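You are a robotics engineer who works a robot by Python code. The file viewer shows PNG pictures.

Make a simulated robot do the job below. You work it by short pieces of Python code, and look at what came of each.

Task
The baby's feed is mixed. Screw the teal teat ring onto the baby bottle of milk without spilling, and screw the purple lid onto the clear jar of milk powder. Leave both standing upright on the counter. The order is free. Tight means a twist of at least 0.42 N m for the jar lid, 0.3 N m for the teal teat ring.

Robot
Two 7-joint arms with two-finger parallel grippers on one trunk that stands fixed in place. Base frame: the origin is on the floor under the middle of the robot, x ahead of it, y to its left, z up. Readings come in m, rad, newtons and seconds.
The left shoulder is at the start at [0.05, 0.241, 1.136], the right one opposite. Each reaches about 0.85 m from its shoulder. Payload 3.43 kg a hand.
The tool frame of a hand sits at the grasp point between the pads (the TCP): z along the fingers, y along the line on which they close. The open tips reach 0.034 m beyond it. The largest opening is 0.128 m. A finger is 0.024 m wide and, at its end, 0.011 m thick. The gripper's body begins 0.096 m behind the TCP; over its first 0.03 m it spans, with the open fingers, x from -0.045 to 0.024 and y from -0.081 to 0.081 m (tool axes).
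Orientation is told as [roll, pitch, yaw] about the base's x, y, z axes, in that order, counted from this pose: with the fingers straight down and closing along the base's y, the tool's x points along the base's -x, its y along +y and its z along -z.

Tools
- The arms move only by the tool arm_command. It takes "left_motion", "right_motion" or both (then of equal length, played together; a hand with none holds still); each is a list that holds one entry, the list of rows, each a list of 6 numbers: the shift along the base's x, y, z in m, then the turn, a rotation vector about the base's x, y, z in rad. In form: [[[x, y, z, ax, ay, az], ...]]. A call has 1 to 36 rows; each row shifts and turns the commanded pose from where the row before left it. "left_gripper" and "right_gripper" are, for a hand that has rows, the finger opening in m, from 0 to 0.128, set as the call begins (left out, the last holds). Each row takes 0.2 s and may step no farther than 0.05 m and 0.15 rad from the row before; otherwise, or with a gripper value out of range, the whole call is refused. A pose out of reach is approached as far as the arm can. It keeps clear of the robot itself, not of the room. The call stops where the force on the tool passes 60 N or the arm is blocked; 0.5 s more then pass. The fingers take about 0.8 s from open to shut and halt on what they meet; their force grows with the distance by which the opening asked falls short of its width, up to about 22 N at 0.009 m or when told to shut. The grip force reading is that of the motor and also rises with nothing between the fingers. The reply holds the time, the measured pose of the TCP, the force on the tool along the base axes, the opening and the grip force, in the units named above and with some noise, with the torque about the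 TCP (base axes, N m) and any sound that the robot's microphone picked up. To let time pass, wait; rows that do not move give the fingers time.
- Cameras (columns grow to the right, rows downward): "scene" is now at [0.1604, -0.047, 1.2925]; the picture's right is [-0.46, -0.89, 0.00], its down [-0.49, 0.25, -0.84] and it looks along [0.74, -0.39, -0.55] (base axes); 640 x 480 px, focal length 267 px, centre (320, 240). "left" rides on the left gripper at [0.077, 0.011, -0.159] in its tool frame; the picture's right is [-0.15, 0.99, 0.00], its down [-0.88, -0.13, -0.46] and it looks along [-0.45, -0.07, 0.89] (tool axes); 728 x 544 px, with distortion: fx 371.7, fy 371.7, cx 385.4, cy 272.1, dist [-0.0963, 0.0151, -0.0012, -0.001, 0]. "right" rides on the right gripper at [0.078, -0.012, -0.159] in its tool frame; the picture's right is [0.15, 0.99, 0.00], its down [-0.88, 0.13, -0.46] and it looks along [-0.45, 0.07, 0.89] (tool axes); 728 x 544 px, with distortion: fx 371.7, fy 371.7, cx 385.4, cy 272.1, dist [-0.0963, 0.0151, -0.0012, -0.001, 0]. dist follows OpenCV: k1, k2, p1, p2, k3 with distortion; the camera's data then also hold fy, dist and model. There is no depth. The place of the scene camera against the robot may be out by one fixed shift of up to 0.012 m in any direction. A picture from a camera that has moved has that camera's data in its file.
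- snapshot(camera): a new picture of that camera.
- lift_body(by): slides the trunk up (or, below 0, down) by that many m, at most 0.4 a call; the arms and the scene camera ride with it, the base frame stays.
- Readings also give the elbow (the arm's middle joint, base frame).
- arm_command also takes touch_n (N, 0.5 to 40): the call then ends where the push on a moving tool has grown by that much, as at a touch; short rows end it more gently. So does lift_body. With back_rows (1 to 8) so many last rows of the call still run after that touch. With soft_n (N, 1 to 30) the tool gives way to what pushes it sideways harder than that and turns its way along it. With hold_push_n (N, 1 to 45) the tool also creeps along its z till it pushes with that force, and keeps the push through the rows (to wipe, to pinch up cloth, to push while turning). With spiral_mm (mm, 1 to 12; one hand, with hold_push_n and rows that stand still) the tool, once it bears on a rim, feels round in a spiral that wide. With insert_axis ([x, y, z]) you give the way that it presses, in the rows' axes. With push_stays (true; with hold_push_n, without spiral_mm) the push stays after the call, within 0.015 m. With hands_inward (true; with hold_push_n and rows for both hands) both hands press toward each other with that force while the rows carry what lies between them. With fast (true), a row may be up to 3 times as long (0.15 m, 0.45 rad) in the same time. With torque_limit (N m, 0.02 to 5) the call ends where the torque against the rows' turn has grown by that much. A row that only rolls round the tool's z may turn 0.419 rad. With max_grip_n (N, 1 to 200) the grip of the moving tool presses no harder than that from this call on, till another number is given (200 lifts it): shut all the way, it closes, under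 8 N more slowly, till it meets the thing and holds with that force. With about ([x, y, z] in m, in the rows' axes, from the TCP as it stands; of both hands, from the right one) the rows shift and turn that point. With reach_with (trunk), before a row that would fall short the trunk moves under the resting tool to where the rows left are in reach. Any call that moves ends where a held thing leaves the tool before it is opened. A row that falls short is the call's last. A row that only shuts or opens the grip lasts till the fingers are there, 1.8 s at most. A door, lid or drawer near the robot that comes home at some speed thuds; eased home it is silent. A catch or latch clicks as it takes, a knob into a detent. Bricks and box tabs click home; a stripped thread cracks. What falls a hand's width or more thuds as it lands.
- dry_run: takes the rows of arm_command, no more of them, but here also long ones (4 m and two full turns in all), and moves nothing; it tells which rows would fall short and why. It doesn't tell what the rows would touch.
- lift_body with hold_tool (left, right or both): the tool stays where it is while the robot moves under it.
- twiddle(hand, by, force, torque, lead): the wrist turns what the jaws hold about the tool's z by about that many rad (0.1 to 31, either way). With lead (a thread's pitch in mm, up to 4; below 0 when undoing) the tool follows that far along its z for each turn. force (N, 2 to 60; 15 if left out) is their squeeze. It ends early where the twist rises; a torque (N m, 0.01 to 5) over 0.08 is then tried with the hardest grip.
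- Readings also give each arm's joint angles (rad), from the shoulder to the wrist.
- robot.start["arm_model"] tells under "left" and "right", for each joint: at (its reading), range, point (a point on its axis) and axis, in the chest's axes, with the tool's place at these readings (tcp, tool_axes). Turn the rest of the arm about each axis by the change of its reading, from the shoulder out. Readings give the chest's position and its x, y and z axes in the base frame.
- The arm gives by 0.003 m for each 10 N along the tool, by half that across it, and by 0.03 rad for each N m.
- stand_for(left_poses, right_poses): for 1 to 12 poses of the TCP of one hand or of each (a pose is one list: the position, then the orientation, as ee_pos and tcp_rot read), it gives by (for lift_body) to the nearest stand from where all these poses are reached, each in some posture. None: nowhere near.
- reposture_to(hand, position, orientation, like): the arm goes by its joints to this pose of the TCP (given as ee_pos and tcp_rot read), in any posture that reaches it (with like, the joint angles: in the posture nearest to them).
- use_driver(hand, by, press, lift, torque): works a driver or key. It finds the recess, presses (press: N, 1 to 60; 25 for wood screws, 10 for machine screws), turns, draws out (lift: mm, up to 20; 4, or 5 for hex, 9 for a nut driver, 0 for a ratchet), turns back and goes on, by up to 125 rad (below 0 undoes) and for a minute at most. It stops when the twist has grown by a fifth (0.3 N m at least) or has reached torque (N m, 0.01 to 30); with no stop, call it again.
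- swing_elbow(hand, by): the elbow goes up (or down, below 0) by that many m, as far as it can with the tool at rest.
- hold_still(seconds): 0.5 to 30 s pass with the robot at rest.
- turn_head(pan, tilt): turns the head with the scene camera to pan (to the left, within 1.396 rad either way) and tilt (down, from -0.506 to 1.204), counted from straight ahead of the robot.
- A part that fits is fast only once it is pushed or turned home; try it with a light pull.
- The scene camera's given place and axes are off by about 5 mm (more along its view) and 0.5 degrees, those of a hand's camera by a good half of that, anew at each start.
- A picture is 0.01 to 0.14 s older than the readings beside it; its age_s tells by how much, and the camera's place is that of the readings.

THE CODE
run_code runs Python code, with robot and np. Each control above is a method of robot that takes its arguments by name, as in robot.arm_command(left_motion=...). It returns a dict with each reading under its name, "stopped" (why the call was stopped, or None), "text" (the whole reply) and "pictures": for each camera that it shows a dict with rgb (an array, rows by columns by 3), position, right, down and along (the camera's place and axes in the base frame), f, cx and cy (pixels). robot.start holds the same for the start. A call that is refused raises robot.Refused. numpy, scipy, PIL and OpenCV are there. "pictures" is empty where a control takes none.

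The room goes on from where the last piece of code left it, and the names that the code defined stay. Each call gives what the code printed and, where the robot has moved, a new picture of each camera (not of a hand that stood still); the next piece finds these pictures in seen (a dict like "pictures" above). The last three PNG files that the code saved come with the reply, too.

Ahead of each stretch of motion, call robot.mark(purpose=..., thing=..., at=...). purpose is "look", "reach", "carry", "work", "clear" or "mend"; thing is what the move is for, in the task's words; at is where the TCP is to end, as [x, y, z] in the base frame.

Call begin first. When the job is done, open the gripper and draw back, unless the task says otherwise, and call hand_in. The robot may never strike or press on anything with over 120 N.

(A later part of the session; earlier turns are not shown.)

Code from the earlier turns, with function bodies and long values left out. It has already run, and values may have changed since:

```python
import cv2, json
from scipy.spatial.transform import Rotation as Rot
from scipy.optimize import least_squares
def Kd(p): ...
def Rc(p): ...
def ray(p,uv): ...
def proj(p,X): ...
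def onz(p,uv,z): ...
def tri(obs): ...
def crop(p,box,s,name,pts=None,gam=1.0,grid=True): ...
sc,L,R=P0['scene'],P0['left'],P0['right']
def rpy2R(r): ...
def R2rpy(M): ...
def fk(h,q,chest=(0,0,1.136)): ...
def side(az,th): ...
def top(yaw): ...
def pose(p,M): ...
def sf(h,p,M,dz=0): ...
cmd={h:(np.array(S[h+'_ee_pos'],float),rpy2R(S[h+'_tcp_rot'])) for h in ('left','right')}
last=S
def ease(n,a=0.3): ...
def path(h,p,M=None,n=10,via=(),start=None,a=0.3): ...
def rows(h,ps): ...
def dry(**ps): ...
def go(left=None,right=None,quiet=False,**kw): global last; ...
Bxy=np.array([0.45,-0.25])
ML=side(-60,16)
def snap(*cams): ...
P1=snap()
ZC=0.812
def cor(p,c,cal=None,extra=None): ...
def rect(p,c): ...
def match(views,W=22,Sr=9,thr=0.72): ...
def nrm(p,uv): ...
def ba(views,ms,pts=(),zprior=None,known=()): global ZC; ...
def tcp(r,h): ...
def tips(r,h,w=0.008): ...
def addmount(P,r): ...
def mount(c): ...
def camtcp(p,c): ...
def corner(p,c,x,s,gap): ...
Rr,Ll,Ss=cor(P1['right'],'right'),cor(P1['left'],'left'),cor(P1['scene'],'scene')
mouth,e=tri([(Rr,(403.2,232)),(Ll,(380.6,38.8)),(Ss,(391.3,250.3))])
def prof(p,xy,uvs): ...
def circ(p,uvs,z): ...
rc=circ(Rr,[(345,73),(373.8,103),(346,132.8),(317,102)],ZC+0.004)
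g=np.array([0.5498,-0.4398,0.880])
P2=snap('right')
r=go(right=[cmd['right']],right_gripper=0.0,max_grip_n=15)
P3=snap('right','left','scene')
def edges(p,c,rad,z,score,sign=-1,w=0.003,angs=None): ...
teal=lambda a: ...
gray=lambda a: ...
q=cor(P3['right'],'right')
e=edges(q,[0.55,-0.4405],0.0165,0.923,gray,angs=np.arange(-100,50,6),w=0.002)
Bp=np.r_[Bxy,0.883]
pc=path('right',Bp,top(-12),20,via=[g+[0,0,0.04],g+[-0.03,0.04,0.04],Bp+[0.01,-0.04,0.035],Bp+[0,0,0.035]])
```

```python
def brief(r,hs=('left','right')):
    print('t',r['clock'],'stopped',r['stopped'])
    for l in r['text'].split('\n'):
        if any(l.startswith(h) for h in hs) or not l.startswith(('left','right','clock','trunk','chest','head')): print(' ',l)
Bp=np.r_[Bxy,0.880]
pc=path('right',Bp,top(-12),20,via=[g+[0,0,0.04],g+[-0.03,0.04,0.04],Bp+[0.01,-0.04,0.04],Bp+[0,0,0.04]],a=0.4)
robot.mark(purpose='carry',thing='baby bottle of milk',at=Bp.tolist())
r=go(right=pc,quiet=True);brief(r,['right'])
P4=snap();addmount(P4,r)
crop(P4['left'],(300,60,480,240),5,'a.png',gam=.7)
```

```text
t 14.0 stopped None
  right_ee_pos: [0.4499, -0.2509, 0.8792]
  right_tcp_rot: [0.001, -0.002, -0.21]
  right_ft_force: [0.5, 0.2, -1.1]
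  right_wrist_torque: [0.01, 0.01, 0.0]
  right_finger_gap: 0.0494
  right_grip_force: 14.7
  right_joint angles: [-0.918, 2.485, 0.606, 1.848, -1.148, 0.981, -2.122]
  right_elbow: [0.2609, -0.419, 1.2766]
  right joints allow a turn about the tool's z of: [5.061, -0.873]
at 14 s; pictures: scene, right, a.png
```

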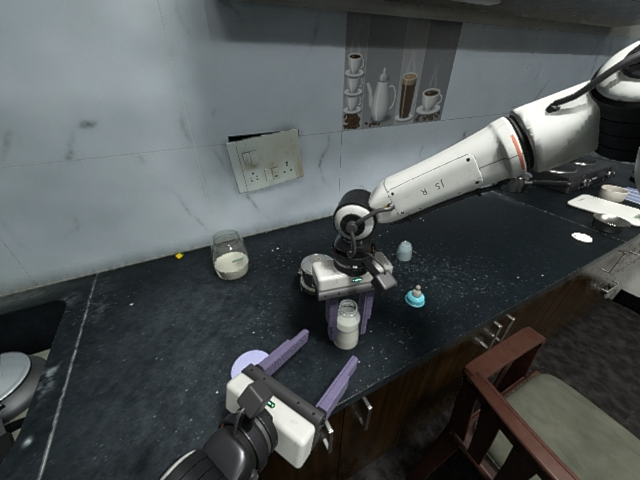

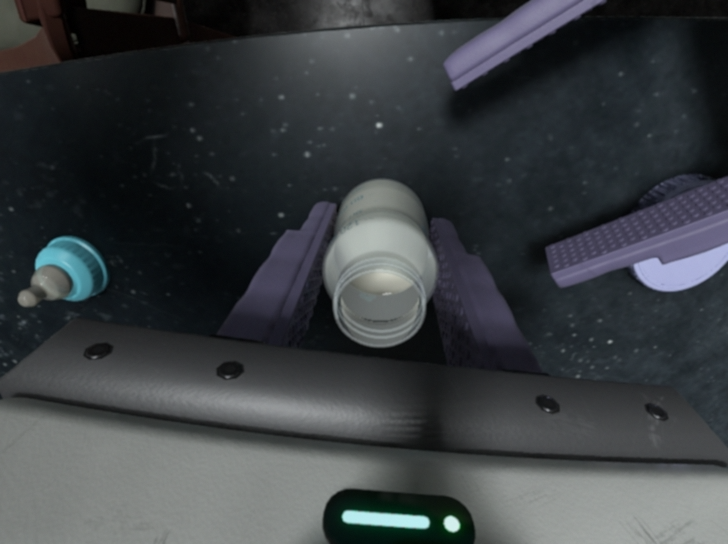

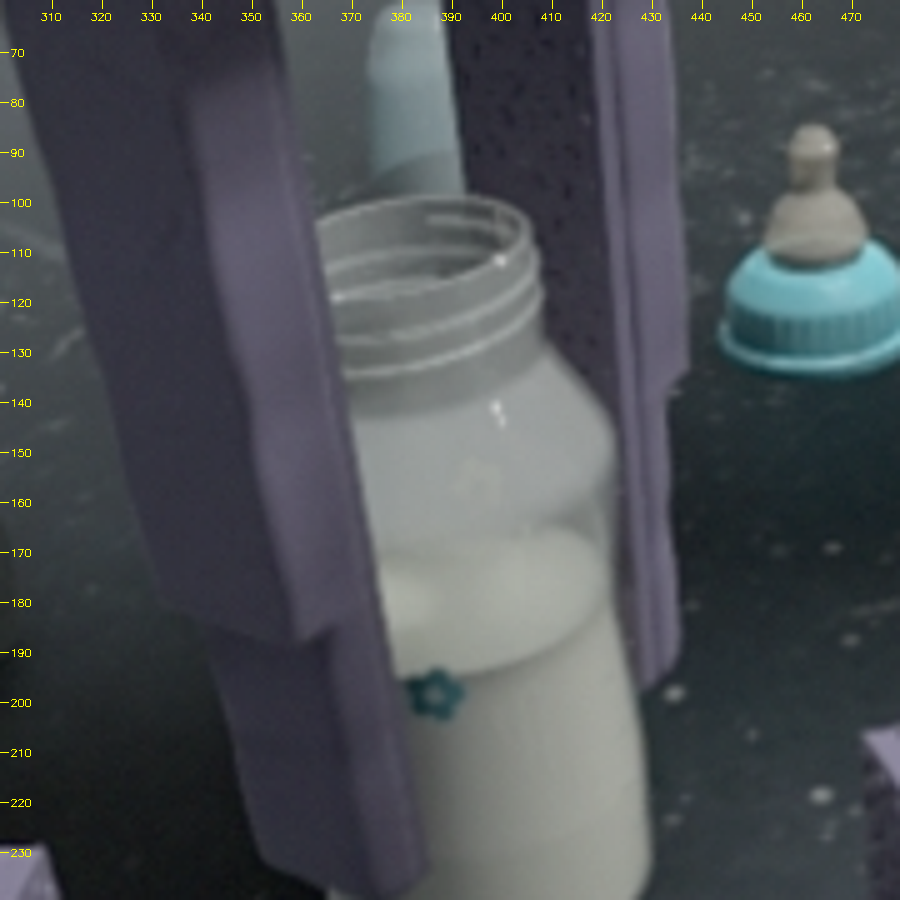

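```python
r=robot.hold_still(seconds=0.6);brief(r,['right'])
print(camtcp(P4['right'],'right')[0])
q=cor(P4['right'],'right');e=edges(q,[0.45,-0.251],0.0165,0.923,gray,angs=np.arange(-90,60,6),w=0.002);print(circ(q,e,0.923))
```

```text
t 14.6 stopped None
  right_ee_pos: [0.4499, -0.2508, 0.8792]
  right_tcp_rot: [-0.001, -0.002, -0.209]
  right_ft_force: [-1.2, 0.5, -0.5]
  right_mean force: [-0.22, -0.44, -1.09]
  right_wrist_torque: [-0.02, -0.01, 0.0]
  right_finger_gap: 0.0494
  right_grip_force: 14.5
  right_joint angles: [-0.918, 2.485, 0.606, 1.848, -1.148, 0.981, -2.121]
  right_elbow: [0.2605, -0.4197, 1.2772]
[ 0.4489 -0.2497  0.8805]
(array([ 0.4504, -0.2501,  0.0168]), 6.595710053805895e-05)
at 15 s; pictures: scene
```

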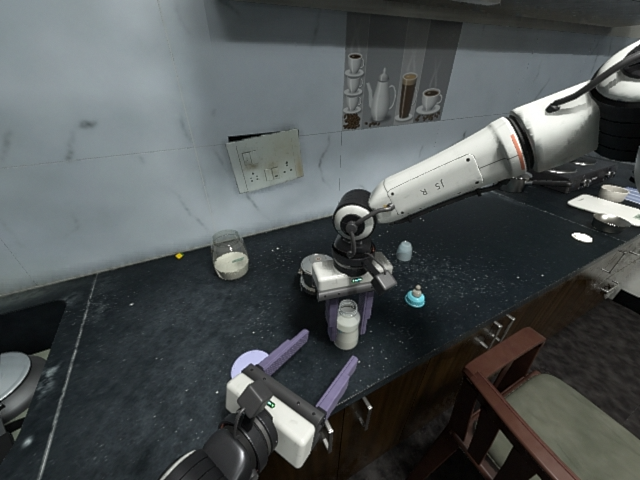

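```python
r=go(right=path('right',cmd['right'][0]-[0,0,0.0015],None,2)+[(cmd['right'][0]-[0,0,0.0015],cmd['right'][1])]*2,touch_n=3,quiet=True);brief(r,['right'])
def ik(h,p,M,q0,ez=None,chest=(0,0,1.136)):
    def f(q):
        a,B,pts=fk(h,q,chest);r=np.r_[a-p,0.2*Rot.from_matrix(B@M.T).as_rotvec()]
        return np.r_[r,0.05*(pts[3][2]-ez)] if ez else np.r_[r,1e-4*(q-q0)]
    s=least_squares(f,q0);return s.x,fk(h,s.x,chest)[2][3],np.linalg.norm(s.fun[:6])
q=np.array(r['left_joint angles'])
for ez in (0.86,0.9,0.95,1.0,1.05,1.1):
    q,e,c=ik('left',np.array([.45,-.25,.859]),ML,q,ez);print(q,e,round(c,4))
```

```text
t 15.7 stopped stopped in row 3 (right hand): the force on the tool changed by as much as was asked; the commanded pose now lies on the row's line, as far along as the tool got
  right_ee_pos: [0.4504, -0.2512, 0.8794]
  right_tcp_rot: [0.001, -0.002, -0.209]
  right_ft_force: [-0.9, -0.4, 0.0]
  right_wrist_torque: [0.02, 0.04, -0.01]
  right_finger_gap: 0.0494
  right_grip_force: 14.5
  right_joint angles: [-0.92, 2.485, 0.606, 1.845, -1.148, 0.979, -2.124]
  right_elbow: [0.2604, -0.418, 1.2758]
  right joints allow a turn about the tool's z of: [5.061, -0.873]
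  stopped in row 3 (right hand): the force on the tool changed by as much as was asked; the commanded pose now lies on the row's line, as far along as the tool got
[ 0.4227 -0.083  -0.9937  1.5567 -2.8345  0.5571  0.013 ] [0.1861 0.1987 0.86  ] 0.0
[ 0.6903  0.0389 -1.2984  1.5567 -3.0543  0.4952  0.6112] [0.2519 0.2339 0.9   ] 0.0
[ 0.9284  0.0724 -1.5645  1.5567 -3.2706  0.5005  1.1341] [0.2988 0.2436 0.95  ] 0.0
[ 1.1316  0.0505 -1.7915  1.5567 -3.4234  0.5443  1.5491] [0.3293 0.2373 1.    ] 0.0
[ 1.3163 -0.0118 -1.9998  1.5567 -3.5187  0.6102  1.8987] [0.3477 0.2193 1.05  ] 0.0
[ 1.4913 -0.1144 -2.2016  1.5566 -3.5659  0.6925  2.2167] [0.3542 0.1897 1.1   ] 0.0
at 16 s; pictures: scene
```

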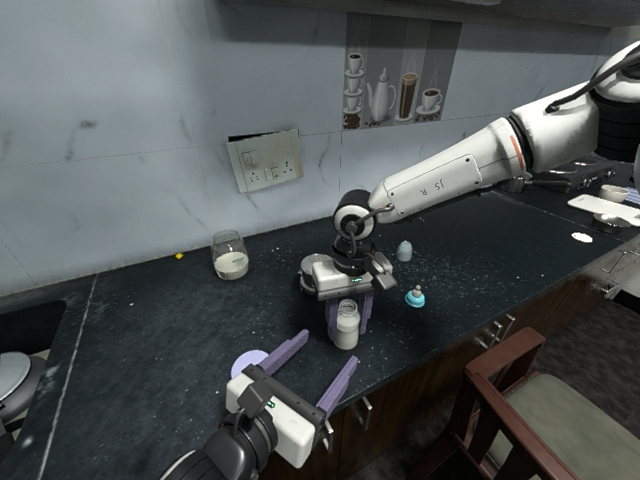

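```python
cmd['right']=(np.array([0.45,-0.25,0.8797]),top(-12))
q=np.array(last['left_joint angles'])
for ez in (0.86,0.9,0.95,1.0):
    q,e,c=ik('left',np.array([.45,-.25,.859]),side(-70,16),q,ez);print(q,e,round(c,4))
up=np.array([0.451,-0.256,0.982])
robot.mark(purpose='clear',thing='baby bottle of milk',at=up.tolist())
r=go(right=[cmd['right']]*3+path('right',up,None,8,via=[[0.45,-0.25,0.95],[0.45,-0.25,0.975]]),right_gripper=0.072,quiet=True);brief(r,['right'])
P5=snap();addmount(P5,r)
q=cor(P5['right'],'right');e=edges(q,[0.45,-0.251],0.0165,0.923,gray,angs=np.arange(-75,50,6),w=0.003);print(circ(q,e,0.923))
ql=cor(P5['left'],'left')
def ringpts(c,r,z,n=40): a=np.linspace(0,2*np.pi,n,endpoint=False);return np.c_[c[0]+r*np.cos(a),c[1]+r*np.sin(a),np.full(n,z)]
bc=circ(q,e,0.923)[0]
crop(ql,(300,80,480,280),5,'a.png',gam=.7,pts=proj(ql,np.vstack([ringpts(bc,.0166,.923),ringpts(bc,.025,ZC+.004)])))
```

```text
[ 0.4011 -0.1291 -0.8305  1.4901 -2.3626  0.6533 -0.5604] [0.1817 0.1866 0.86  ] 0.0
[ 0.6843  0.0486 -1.1972  1.4901 -2.4308  0.4129 -0.0595] [0.252  0.2376 0.9   ] 0.0
[ 0.923   0.1038 -1.4903  1.49   -2.7782  0.2771  0.5902] [0.2985 0.2535 0.95  ] 0.0
[ 1.1282  0.0948 -1.7399  1.49   -3.3431  0.2585  1.4046] [0.3291 0.2509 1.    ] 0.0
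t 18.6 stopped None
  right_ee_pos: [0.4508, -0.2566, 0.9819]
  right_tcp_rot: [0.001, -0.002, -0.21]
  right_ft_force: [-0.1, 0.1, 0.0]
  right_wrist_torque: [-0.01, 0.01, 0.01]
  right_finger_gap: 0.0724
  right_grip_force: 0.0
  right_joint angles: [-0.752, 2.414, 0.728, 1.805, -1.035, 1.255, -2.196]
  right_elbow: [0.2243, -0.4393, 1.301]
  right joints allow a turn about the tool's z of: [5.236, -0.873]
(array([ 0.4493, -0.2503,  0.0167]), 0.00010854514864697823)
at 19 s; pictures: scene, right, a.png
```

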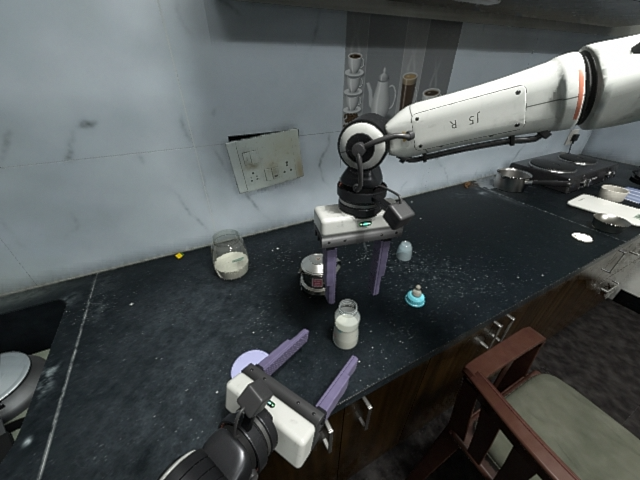

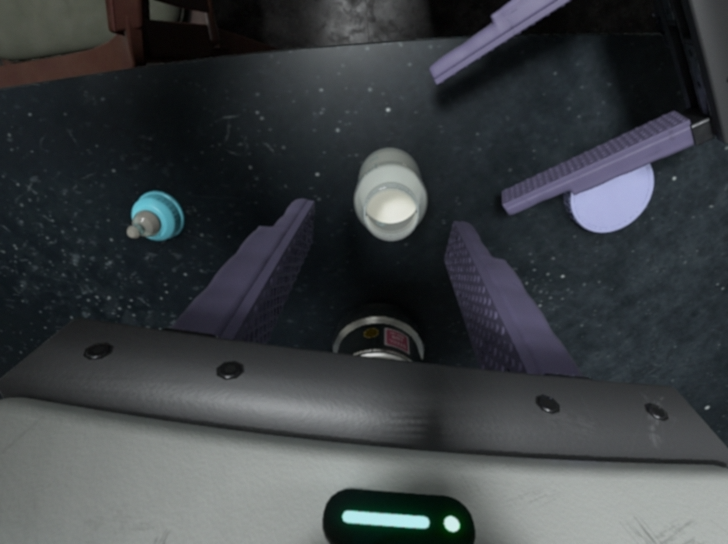

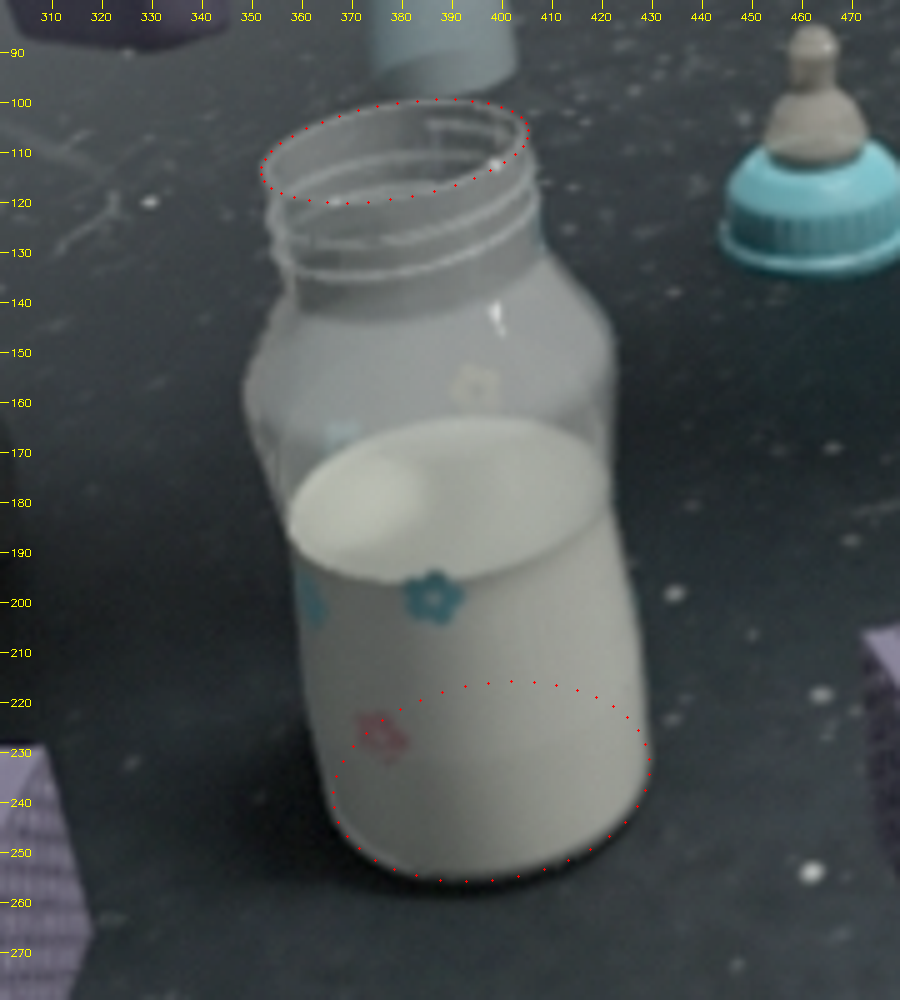

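```python
ML=side(-68,16); lh=np.array([0.4495,-0.2503,0.859]); rg=np.array([0.4686,-0.4606,0.858])
pl=path('left',lh,ML,15,via=[lh-0.05*ML[:,2]])
pr=path('right',rg,top(-15),15,via=[[rg[0],rg[1],0.99],[rg[0],rg[1],0.96]],a=0.4)
d=dry(left=pl,right=pr)
if 'every row' in d['text']:
    robot.mark(purpose='reach',thing='teal teat ring',at=rg.tolist())
    r=go(left=pl,right=pr,right_gripper=0.068,quiet=True);brief(r)
    P6=snap();addmount(P6,r)
    for c in ('left','right'): print(c,camtcp(P6[c],c)[0],R2rpy(camtcp(P6[c],c)[1]))
    q=cor(P6['right'],'right');e=edges(q,[0.4688,-0.461],0.0225,ZC+.0025,teal,angs=np.arange(95,240,6));print(circ(q,e,ZC+.0025))
    crop(q,(300,170,470,320),6,'a.png',pts=e)
```

```text
left max step 0.008443440343920841 0.011874229568448892
right max step 0.027559887014555032 0.0049112105903465425
every row is in reach
t 22.0 stopped None
  left_ee_pos: [0.4498, -0.2484, 0.8608]
  left_tcp_rot: [-0.002, 1.29, 1.959]
  left_ft_force: [-0.3, -0.4, 0.1]
  left_wrist_torque: [0.01, 0.01, 0.02]
  left_finger_gap: 0.0901
  left_grip_force: 0.2
  left_joint angles: [0.634, 0.037, -1.159, 1.515, -2.543, 0.445, -0.002]
  left_elbow: [0.2407, 0.2361, 0.8922]
  right_ee_pos: [0.468, -0.4635, 0.8581]
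  right_tcp_rot: [0.0, 0.001, -0.259]
  right_ft_force: [0.0, -0.5, 0.0]
  right_wrist_torque: [-0.04, -0.02, 0.01]
  right_finger_gap: 0.0682
  right_grip_force: 0.1
  right_joint angles: [-0.972, 2.108, 0.541, 1.489, -1.201, 1.124, -2.667]
  right_elbow: [0.1988, -0.4999, 1.2189]
  left joints allow a turn about the tool's z of: [3.665, -1.047]
  right joints allow a turn about the tool's z of: [5.934, -0.349]
left [ 0.4503 -0.2486  0.8592] [-0.0017  1.2898  1.9593]
right [ 0.469  -0.4616  0.8575] [ 0.0009  0.0004 -0.2602]
(array([ 0.4692, -0.4607,  0.0222]), 5.556122396942892e-05)
at 22 s; pictures: scene, right, left, a.png
```

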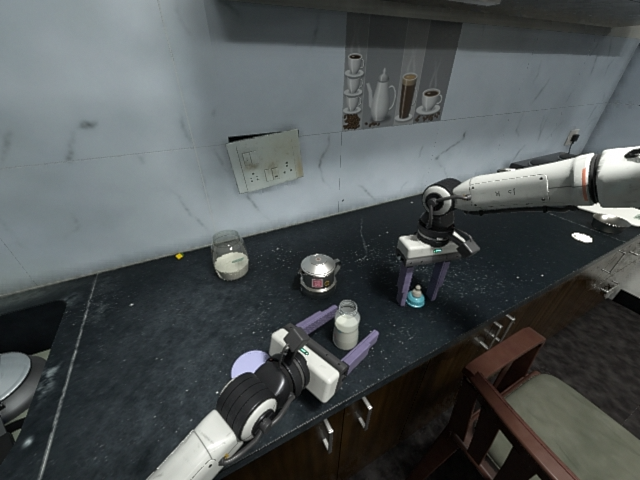

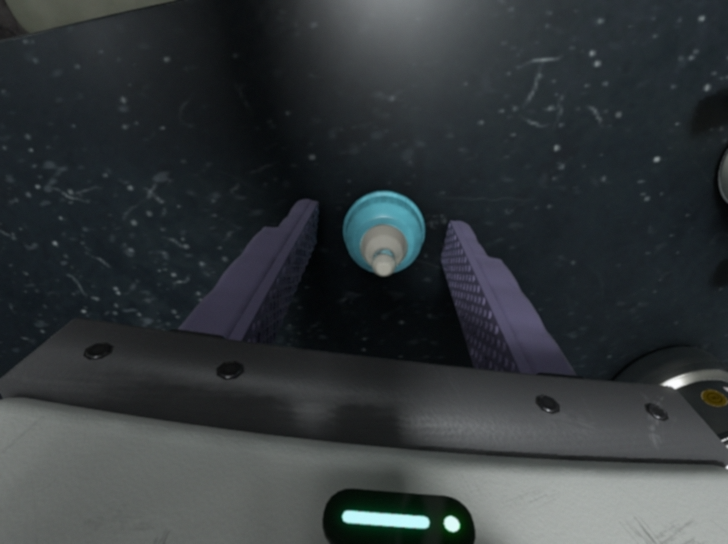

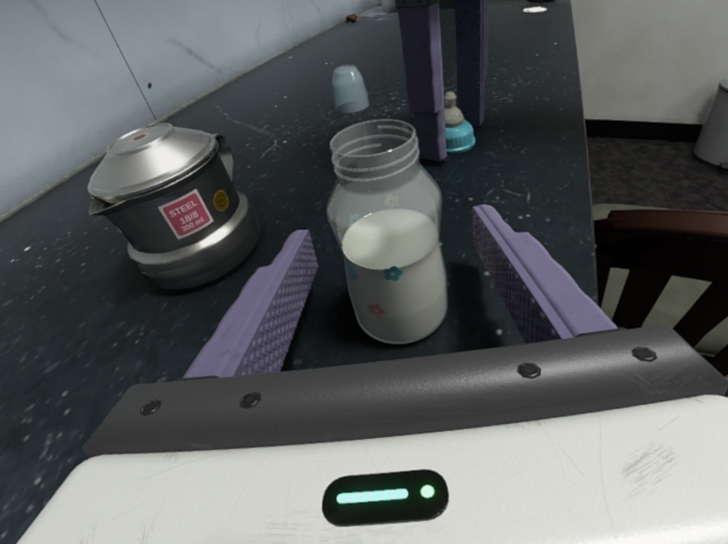

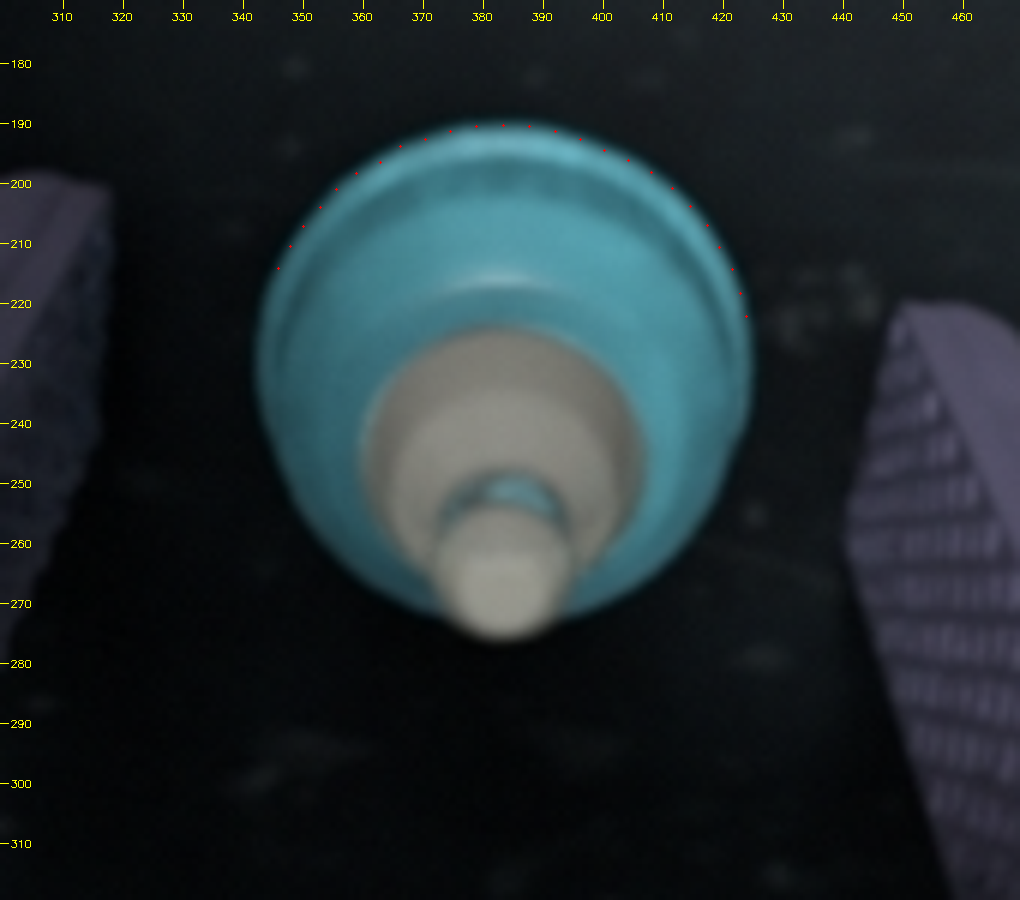

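```python
r=go(left=[cmd['left']],right=[cmd['right']],left_gripper=0.0,right_gripper=0.0,max_grip_n=30,quiet=True);brief(r)
P7=snap();r7=r
q=cor(P7['right'],'right');e=edges(q,[0.4688,-0.461],0.0225,ZC+.0025,teal,angs=np.arange(105,230,6));print(circ(q,e,ZC+.0025),camtcp(P7['right'],'right')[0])
crop(q,(300,170,470,320),6,'a.png',pts=e)
ql=cor(P7['left'],'left')
crop(ql,(300,80,500,360),4,'b.png',gam=.7,pts=proj(ql,np.vstack([ringpts([.4505,-.25],.0166,.923),ringpts([.4505,-.25],.025,ZC+.004)])))
```

```text
t 23.4 stopped None
  left_ee_pos: [0.4497, -0.2484, 0.8608]
  left_tcp_rot: [-0.001, 1.29, 1.96]
  left_ft_force: [-1.3, -0.1, -0.4]
  left_mean force: [0.04, 0.13, -0.27]
  left_wrist_torque: [0.0, 0.01, -0.01]
  left_finger_gap: 0.047
  left_grip_force: 22.2
  left_joint angles: [0.634, 0.037, -1.159, 1.515, -2.545, 0.445, -0.002]
  left_elbow: [0.2407, 0.2361, 0.8922]
  right_ee_pos: [0.468, -0.4636, 0.8579]
  right_tcp_rot: [0.0, 0.001, -0.259]
  right_ft_force: [0.2, 0.6, -0.2]
  right_mean force: [0.19, -0.03, 0.08]
  right_wrist_torque: [-0.01, -0.02, 0.0]
  right_finger_gap: 0.0413
  right_grip_force: 22.3
  right_joint angles: [-0.972, 2.108, 0.541, 1.489, -1.201, 1.124, -2.667]
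  right_elbow: [0.1988, -0.4999, 1.2189]
  left joints allow a turn about the tool's z of: [3.665, -1.047]
  right joints allow a turn about the tool's z of: [5.934, -0.349]
(array([ 0.4693, -0.4623,  0.0225]), 6.639815540117333e-05) [ 0.4691 -0.4616  0.8574]
at 23 s; pictures: scene, right, left, a.png, b.png
```

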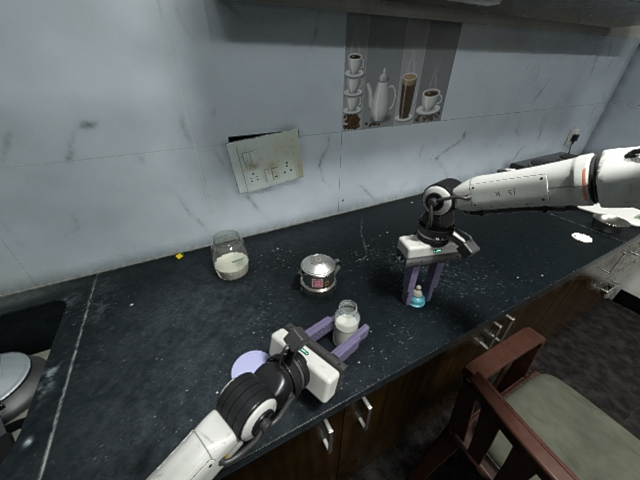

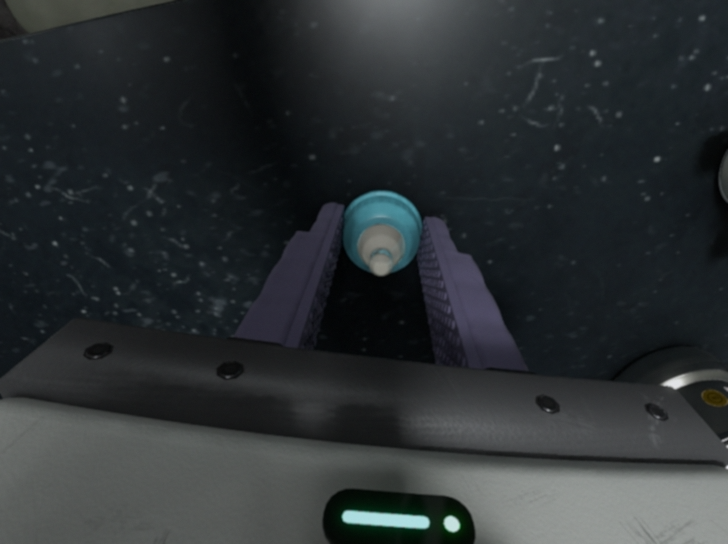

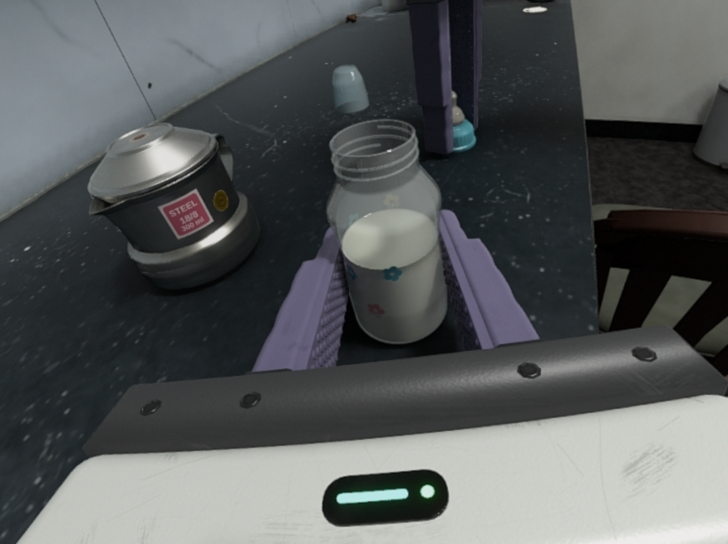

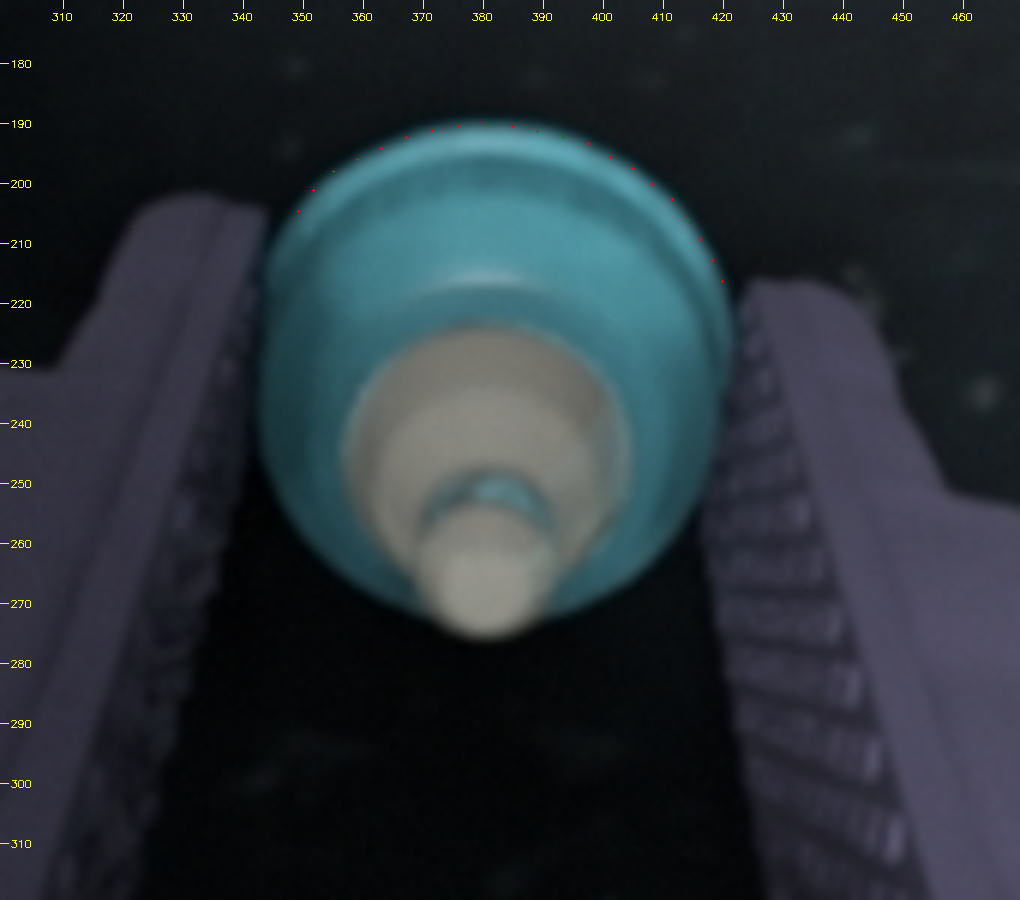

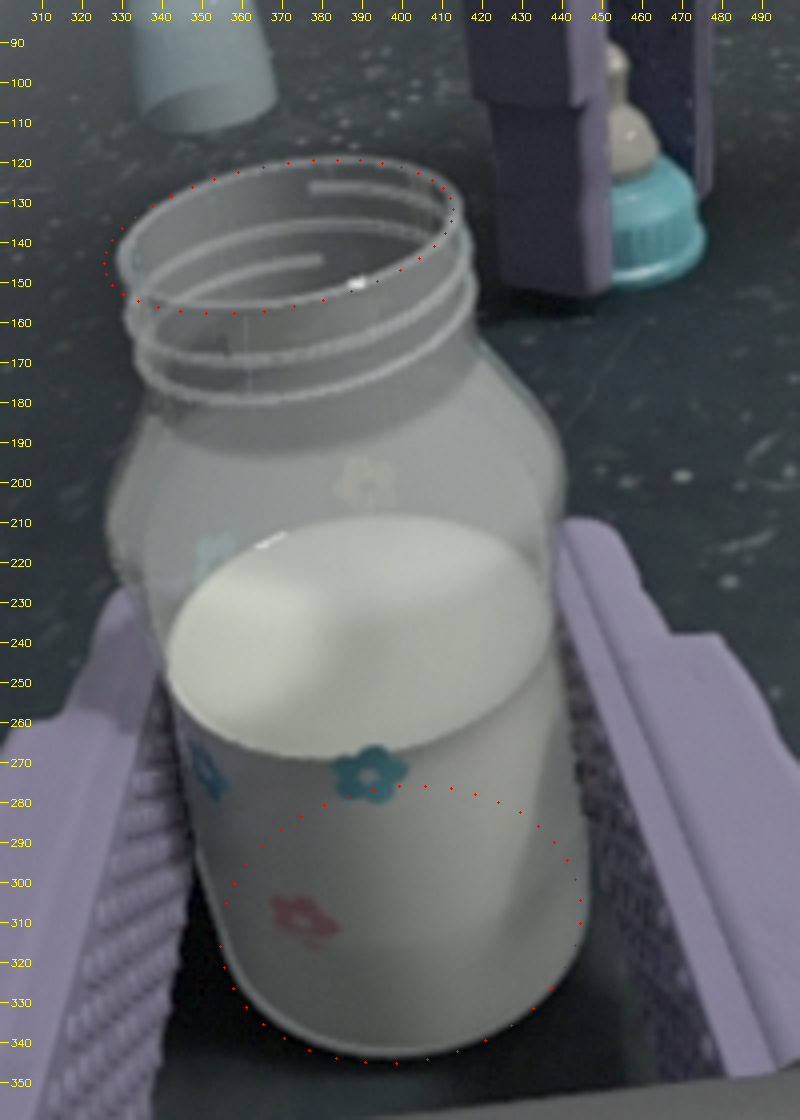

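```python
tg=np.array([0.4497,-0.2502,0.967])
pr=path('right',tg,top(28),15,via=[[rg[0],rg[1],0.98],[tg[0]+0.003,tg[1]-0.04,1.005],[tg[0],tg[1],0.995]],a=0.4)
d=dry(right=pr)
if 'every row' in d['text']:
    robot.mark(purpose='carry',thing='teal teat ring',at=[tg[0],tg[1],0.952])
    r=go(right=pr,quiet=True);brief(r,['right'])
    P8=snap();addmount(P8,r)
    o,M=camtcp(P8['right'],'right');print(o,R2rpy(M))
    ql=cor(P8['left'],'left');q=cor(P8['right'],'right')
    model=np.vstack([ringpts([.4497,-.2505],.0166,.923),ringpts([.4497,-.2505],.0225,o[2]-0.0368+.0025),ringpts([.4497,-.2505],.0248,ZC+.073)])
    crop(ql,(280,10,480,230),5,'b.png',gam=.7,pts=proj(ql,model))
    crop(q,(300,130,470,300),6,'a.png',pts=proj(q,model))
```

```text
right max step 0.02713016595435995 0.07039401846163387
every row is in reach
t 26.8 stopped None
  right_ee_pos: [0.4502, -0.2515, 0.9668]
  right_tcp_rot: [0.002, -0.005, 0.484]
  right_ft_force: [-0.2, 0.4, 0.0]
  right_wrist_torque: [0.02, 0.01, 0.01]
  right_finger_gap: 0.0409
  right_grip_force: 21.6
  right_joint angles: [-0.827, 2.381, 0.796, 1.831, -1.107, 1.258, -2.836]
  right_elbow: [0.2328, -0.4451, 1.2871]
  right joints allow a turn about the tool's z of: [5.934, -0.175]
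[ 0.448  -0.2489  0.9668] [ 0.0024 -0.0056  0.4828]
at 27 s; pictures: scene, right, b.png, a.png
```

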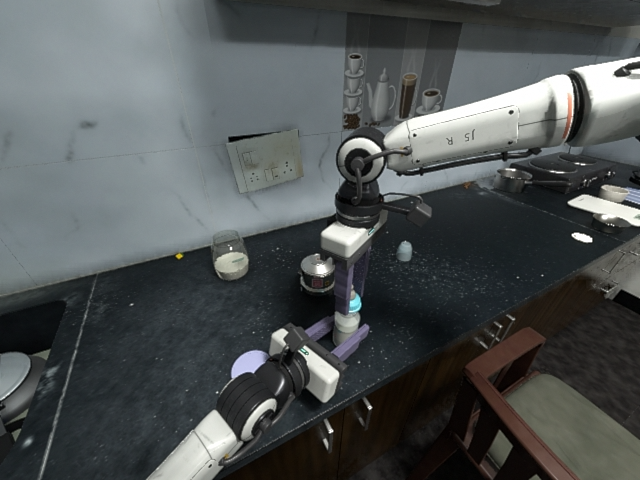

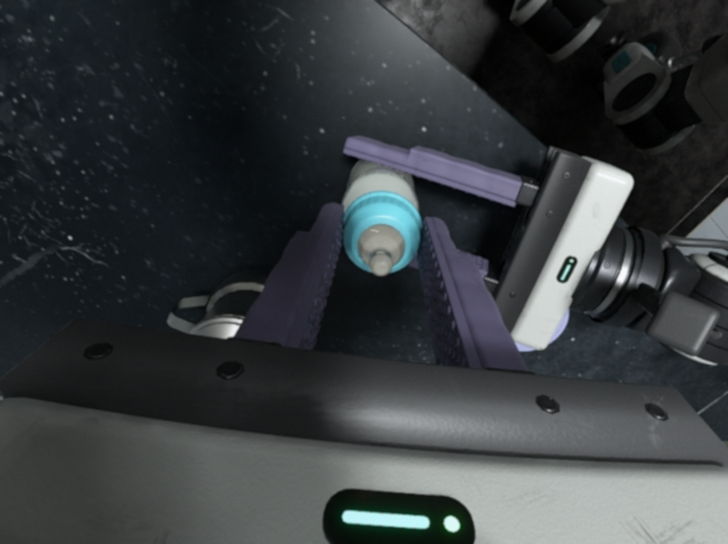

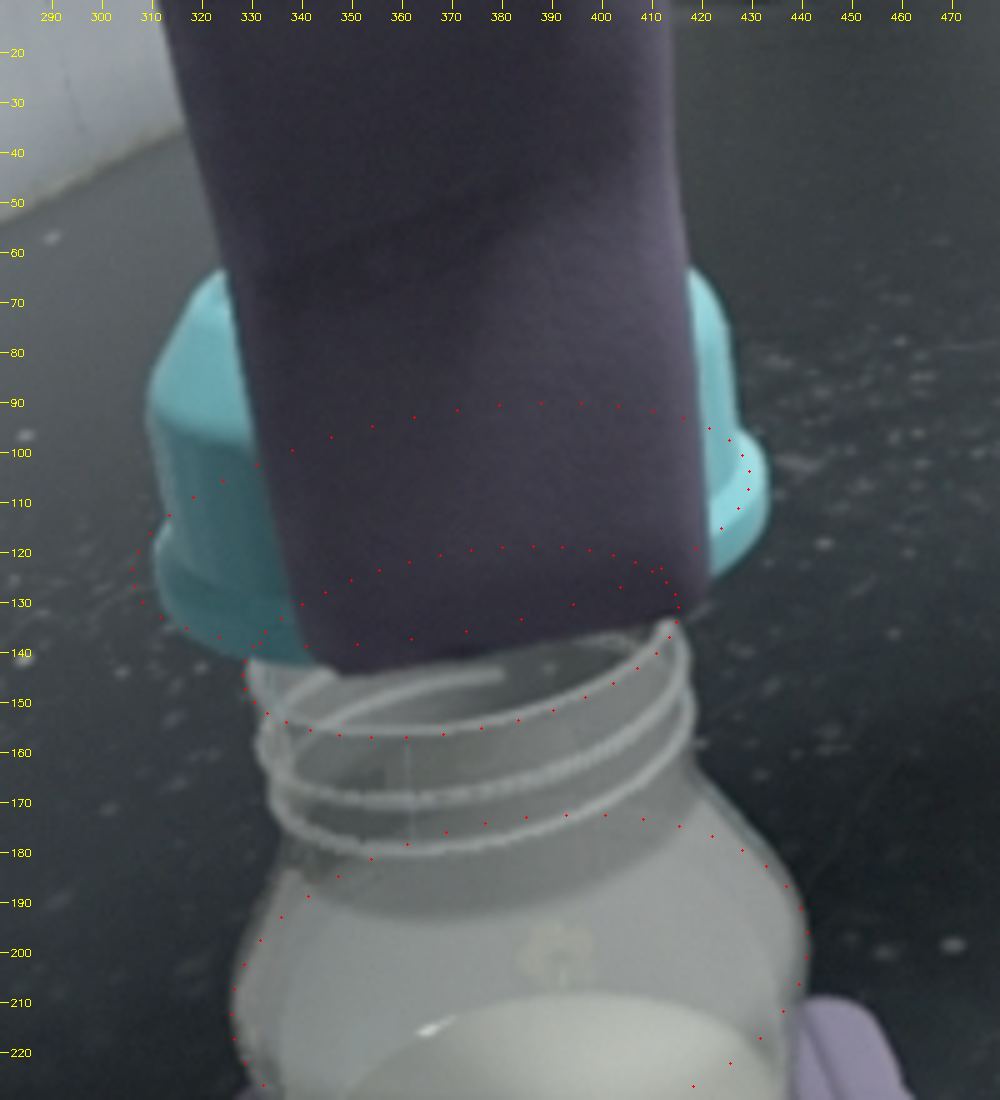

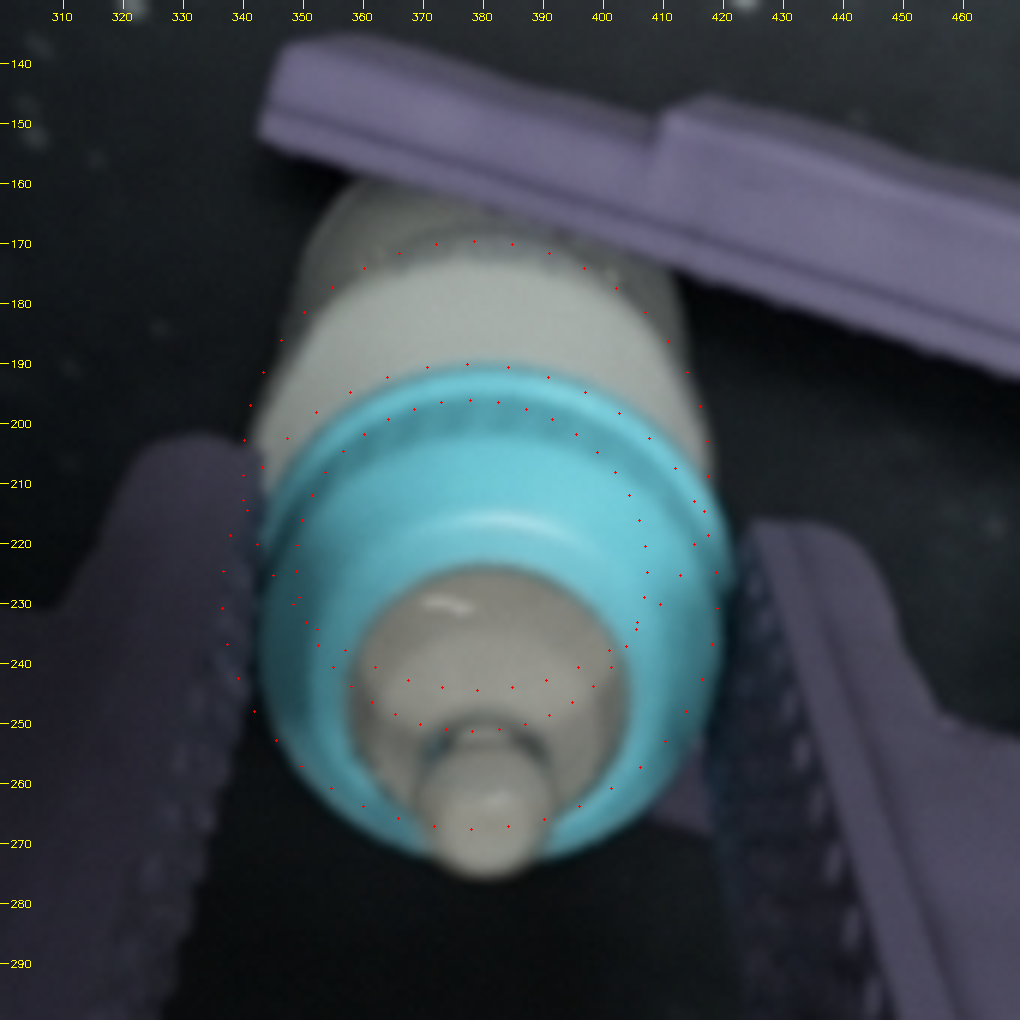

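```python
c=np.array([0.4512,-0.2501]);Mr=top(28)
ps=[(np.r_[tg[:2]+(c-tg[:2])*min(1,(i+1)/2),0.967-0.002*(i+1)],Mr) for i in range(11)]
r=go(right=ps,touch_n=4,quiet=True);brief(r)
P9=snap()
o,M=camtcp(P9['right'],'right');print(o,R2rpy(M))
ql=cor(P9['left'],'left');q=cor(P9['right'],'right')
model=np.vstack([ringpts([.4497,-.2505],.0225,o[2]-0.0368+.0025),ringpts([.4497,-.2505],.0248,ZC+.073)])
crop(ql,(280,10,480,230),5,'b.png',gam=.7,pts=proj(ql,model))
crop(q,(300,130,470,300),6,'a.png',pts=proj(q,model));
```

```text
t 29.2 stopped stopped in row 10 (right hand): the force on the tool changed by as much as was asked; the commanded pose now lies on the row's line, as far along as the tool got
  left_ee_pos: [0.4501, -0.2482, 0.8607]
  left_tcp_rot: [-0.008, 1.292, 1.952]
  left_ft_force: [-0.2, -0.5, -0.3]
  left_wrist_torque: [0.02, -0.09, -0.03]
  left_finger_gap: 0.047
  left_grip_force: 22.1
  left_joint angles: [0.635, 0.037, -1.159, 1.515, -2.543, 0.445, -0.002]
  left_elbow: [0.2393, 0.2319, 0.8923]
  right_ee_pos: [0.45, -0.2508, 0.9509]
  right_tcp_rot: [0.002, -0.003, 0.484]
  right_ft_force: [-0.8, -0.2, 0.1]
  right_wrist_torque: [-0.01, 0.02, 0.0]
  right_finger_gap: 0.0409
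  right_grip_force: 21.7
  right_joint angles: [-0.859, 2.389, 0.784, 1.827, -1.126, 1.225, -2.833]
  right_elbow: [0.2383, -0.4423, 1.282]
  right joints allow a turn about the tool's z of: [5.934, -0.175]
  stopped in row 10 (right hand): the force on the tool changed by as much as was asked; the commanded pose now lies on the row's line, as far along as the tool got
[ 0.4505 -0.2502  0.9513] [ 0.0025 -0.004   0.4818]
at 29 s; pictures: scene, right, b.png, a.png
```

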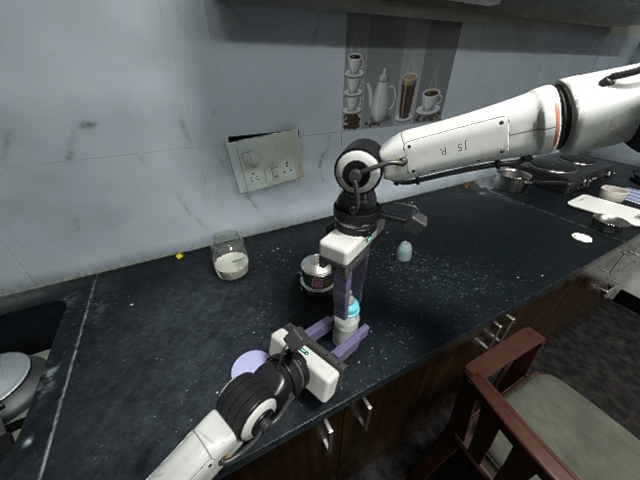

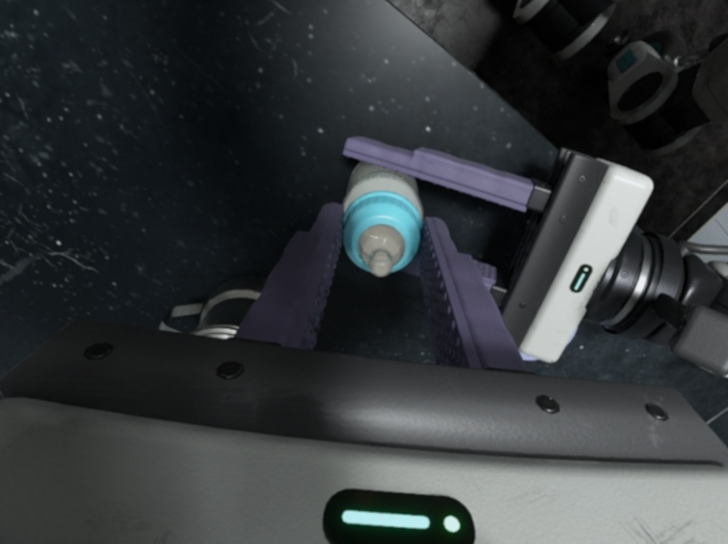

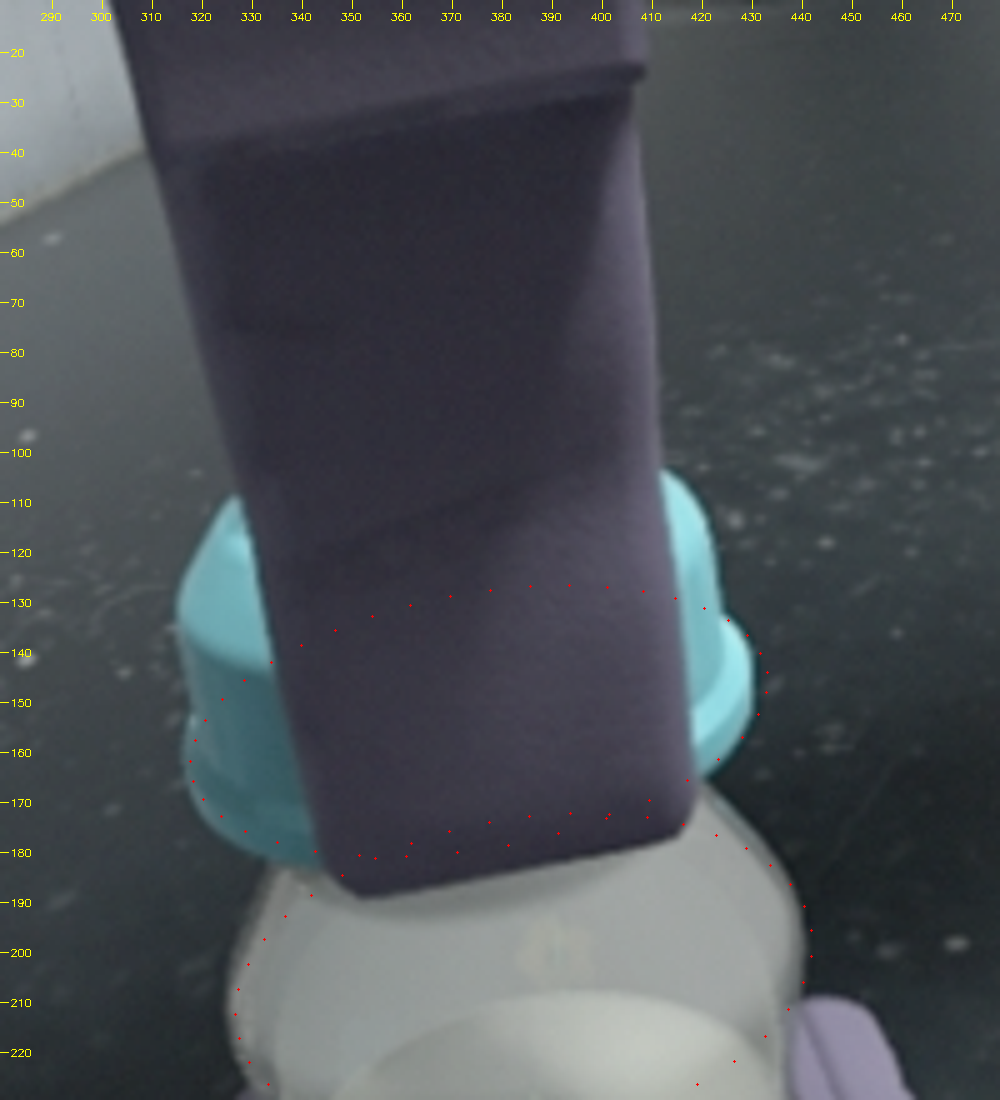

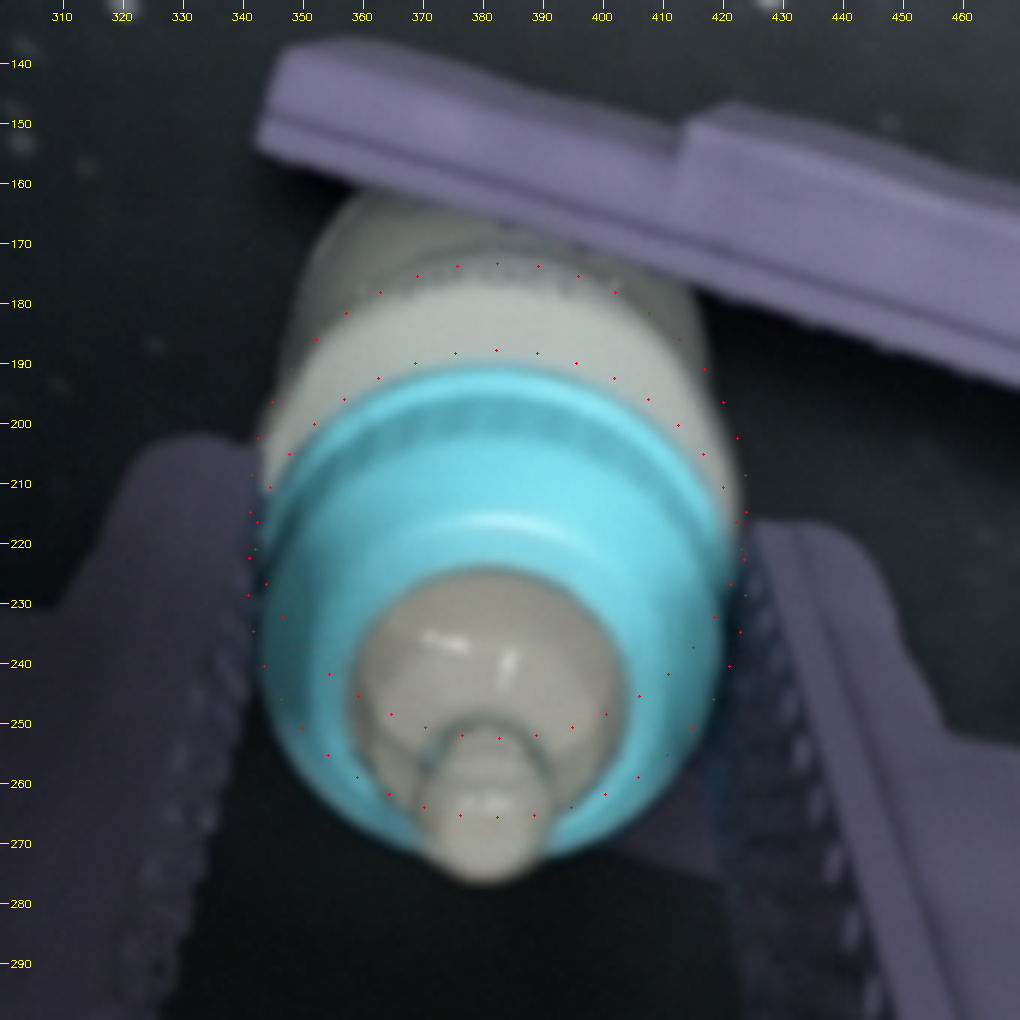

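```python
def turn(steps,h='right',dz_per_rad=0.0,**kw):
    global last
    rw=[[0,0,-dz_per_rad*s,0,0,-float(s)] for s in steps]
    r=robot.arm_command(**{h+'_motion':[rw]},**kw);last=r;cmd[h]=tcp(r,h);return r
st=[0.08,0.16]+[0.22]*17+[0.17,0.13]+[0.1]*15
print(sum(st),robot.dry_run(right_motion=[[[0,0,0,0,0,-s] for s in st]])['text'])
robot.mark(purpose='work',thing='teal teat ring',at=[0.4505,-0.2503,0.947])
r=turn(st,hold_push_n=5,torque_limit=0.18);brief(r)
P10=snap();o,M=camtcp(P10['right'],'right');print(o,R2rpy(M))
crop(P10['left'],(280,30,480,350),4,'b.png',gam=.7);
```

```text
5.78 every row is in reach
t 36.9 stopped None
  left_ee_pos: [0.4502, -0.2481, 0.8607]
  left_tcp_rot: [-0.003, 1.292, 1.954]
  left_ft_force: [-0.1, -0.5, 0.5]
  left_wrist_torque: [0.0, -0.07, -0.01]
  left_finger_gap: 0.047
  left_grip_force: 22.2
  left_joint angles: [0.637, 0.037, -1.161, 1.513, -2.539, 0.443, -0.003]
  left_elbow: [0.2415, 0.2328, 0.8891]
  right_ee_pos: [0.4524, -0.2505, 0.949]
  right_tcp_rot: [0.002, -0.001, 0.994]
  right_ft_force: [-0.9, -0.1, 4.1]
  right_wrist_torque: [-0.02, -0.01, 0.04]
  right_finger_gap: 0.0409
  right_grip_force: 21.9
  right_joint angles: [-0.696, 2.58, 0.489, 1.822, -0.888, 1.021, 2.8]
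  right_elbow: [0.2347, -0.401, 1.333]
  right joints allow a turn about the tool's z of: [0.175, -5.934]
[ 0.45   -0.2506  0.9482] [0.0037 0.0008 0.9932]
at 37 s; pictures: scene, right, b.png
```

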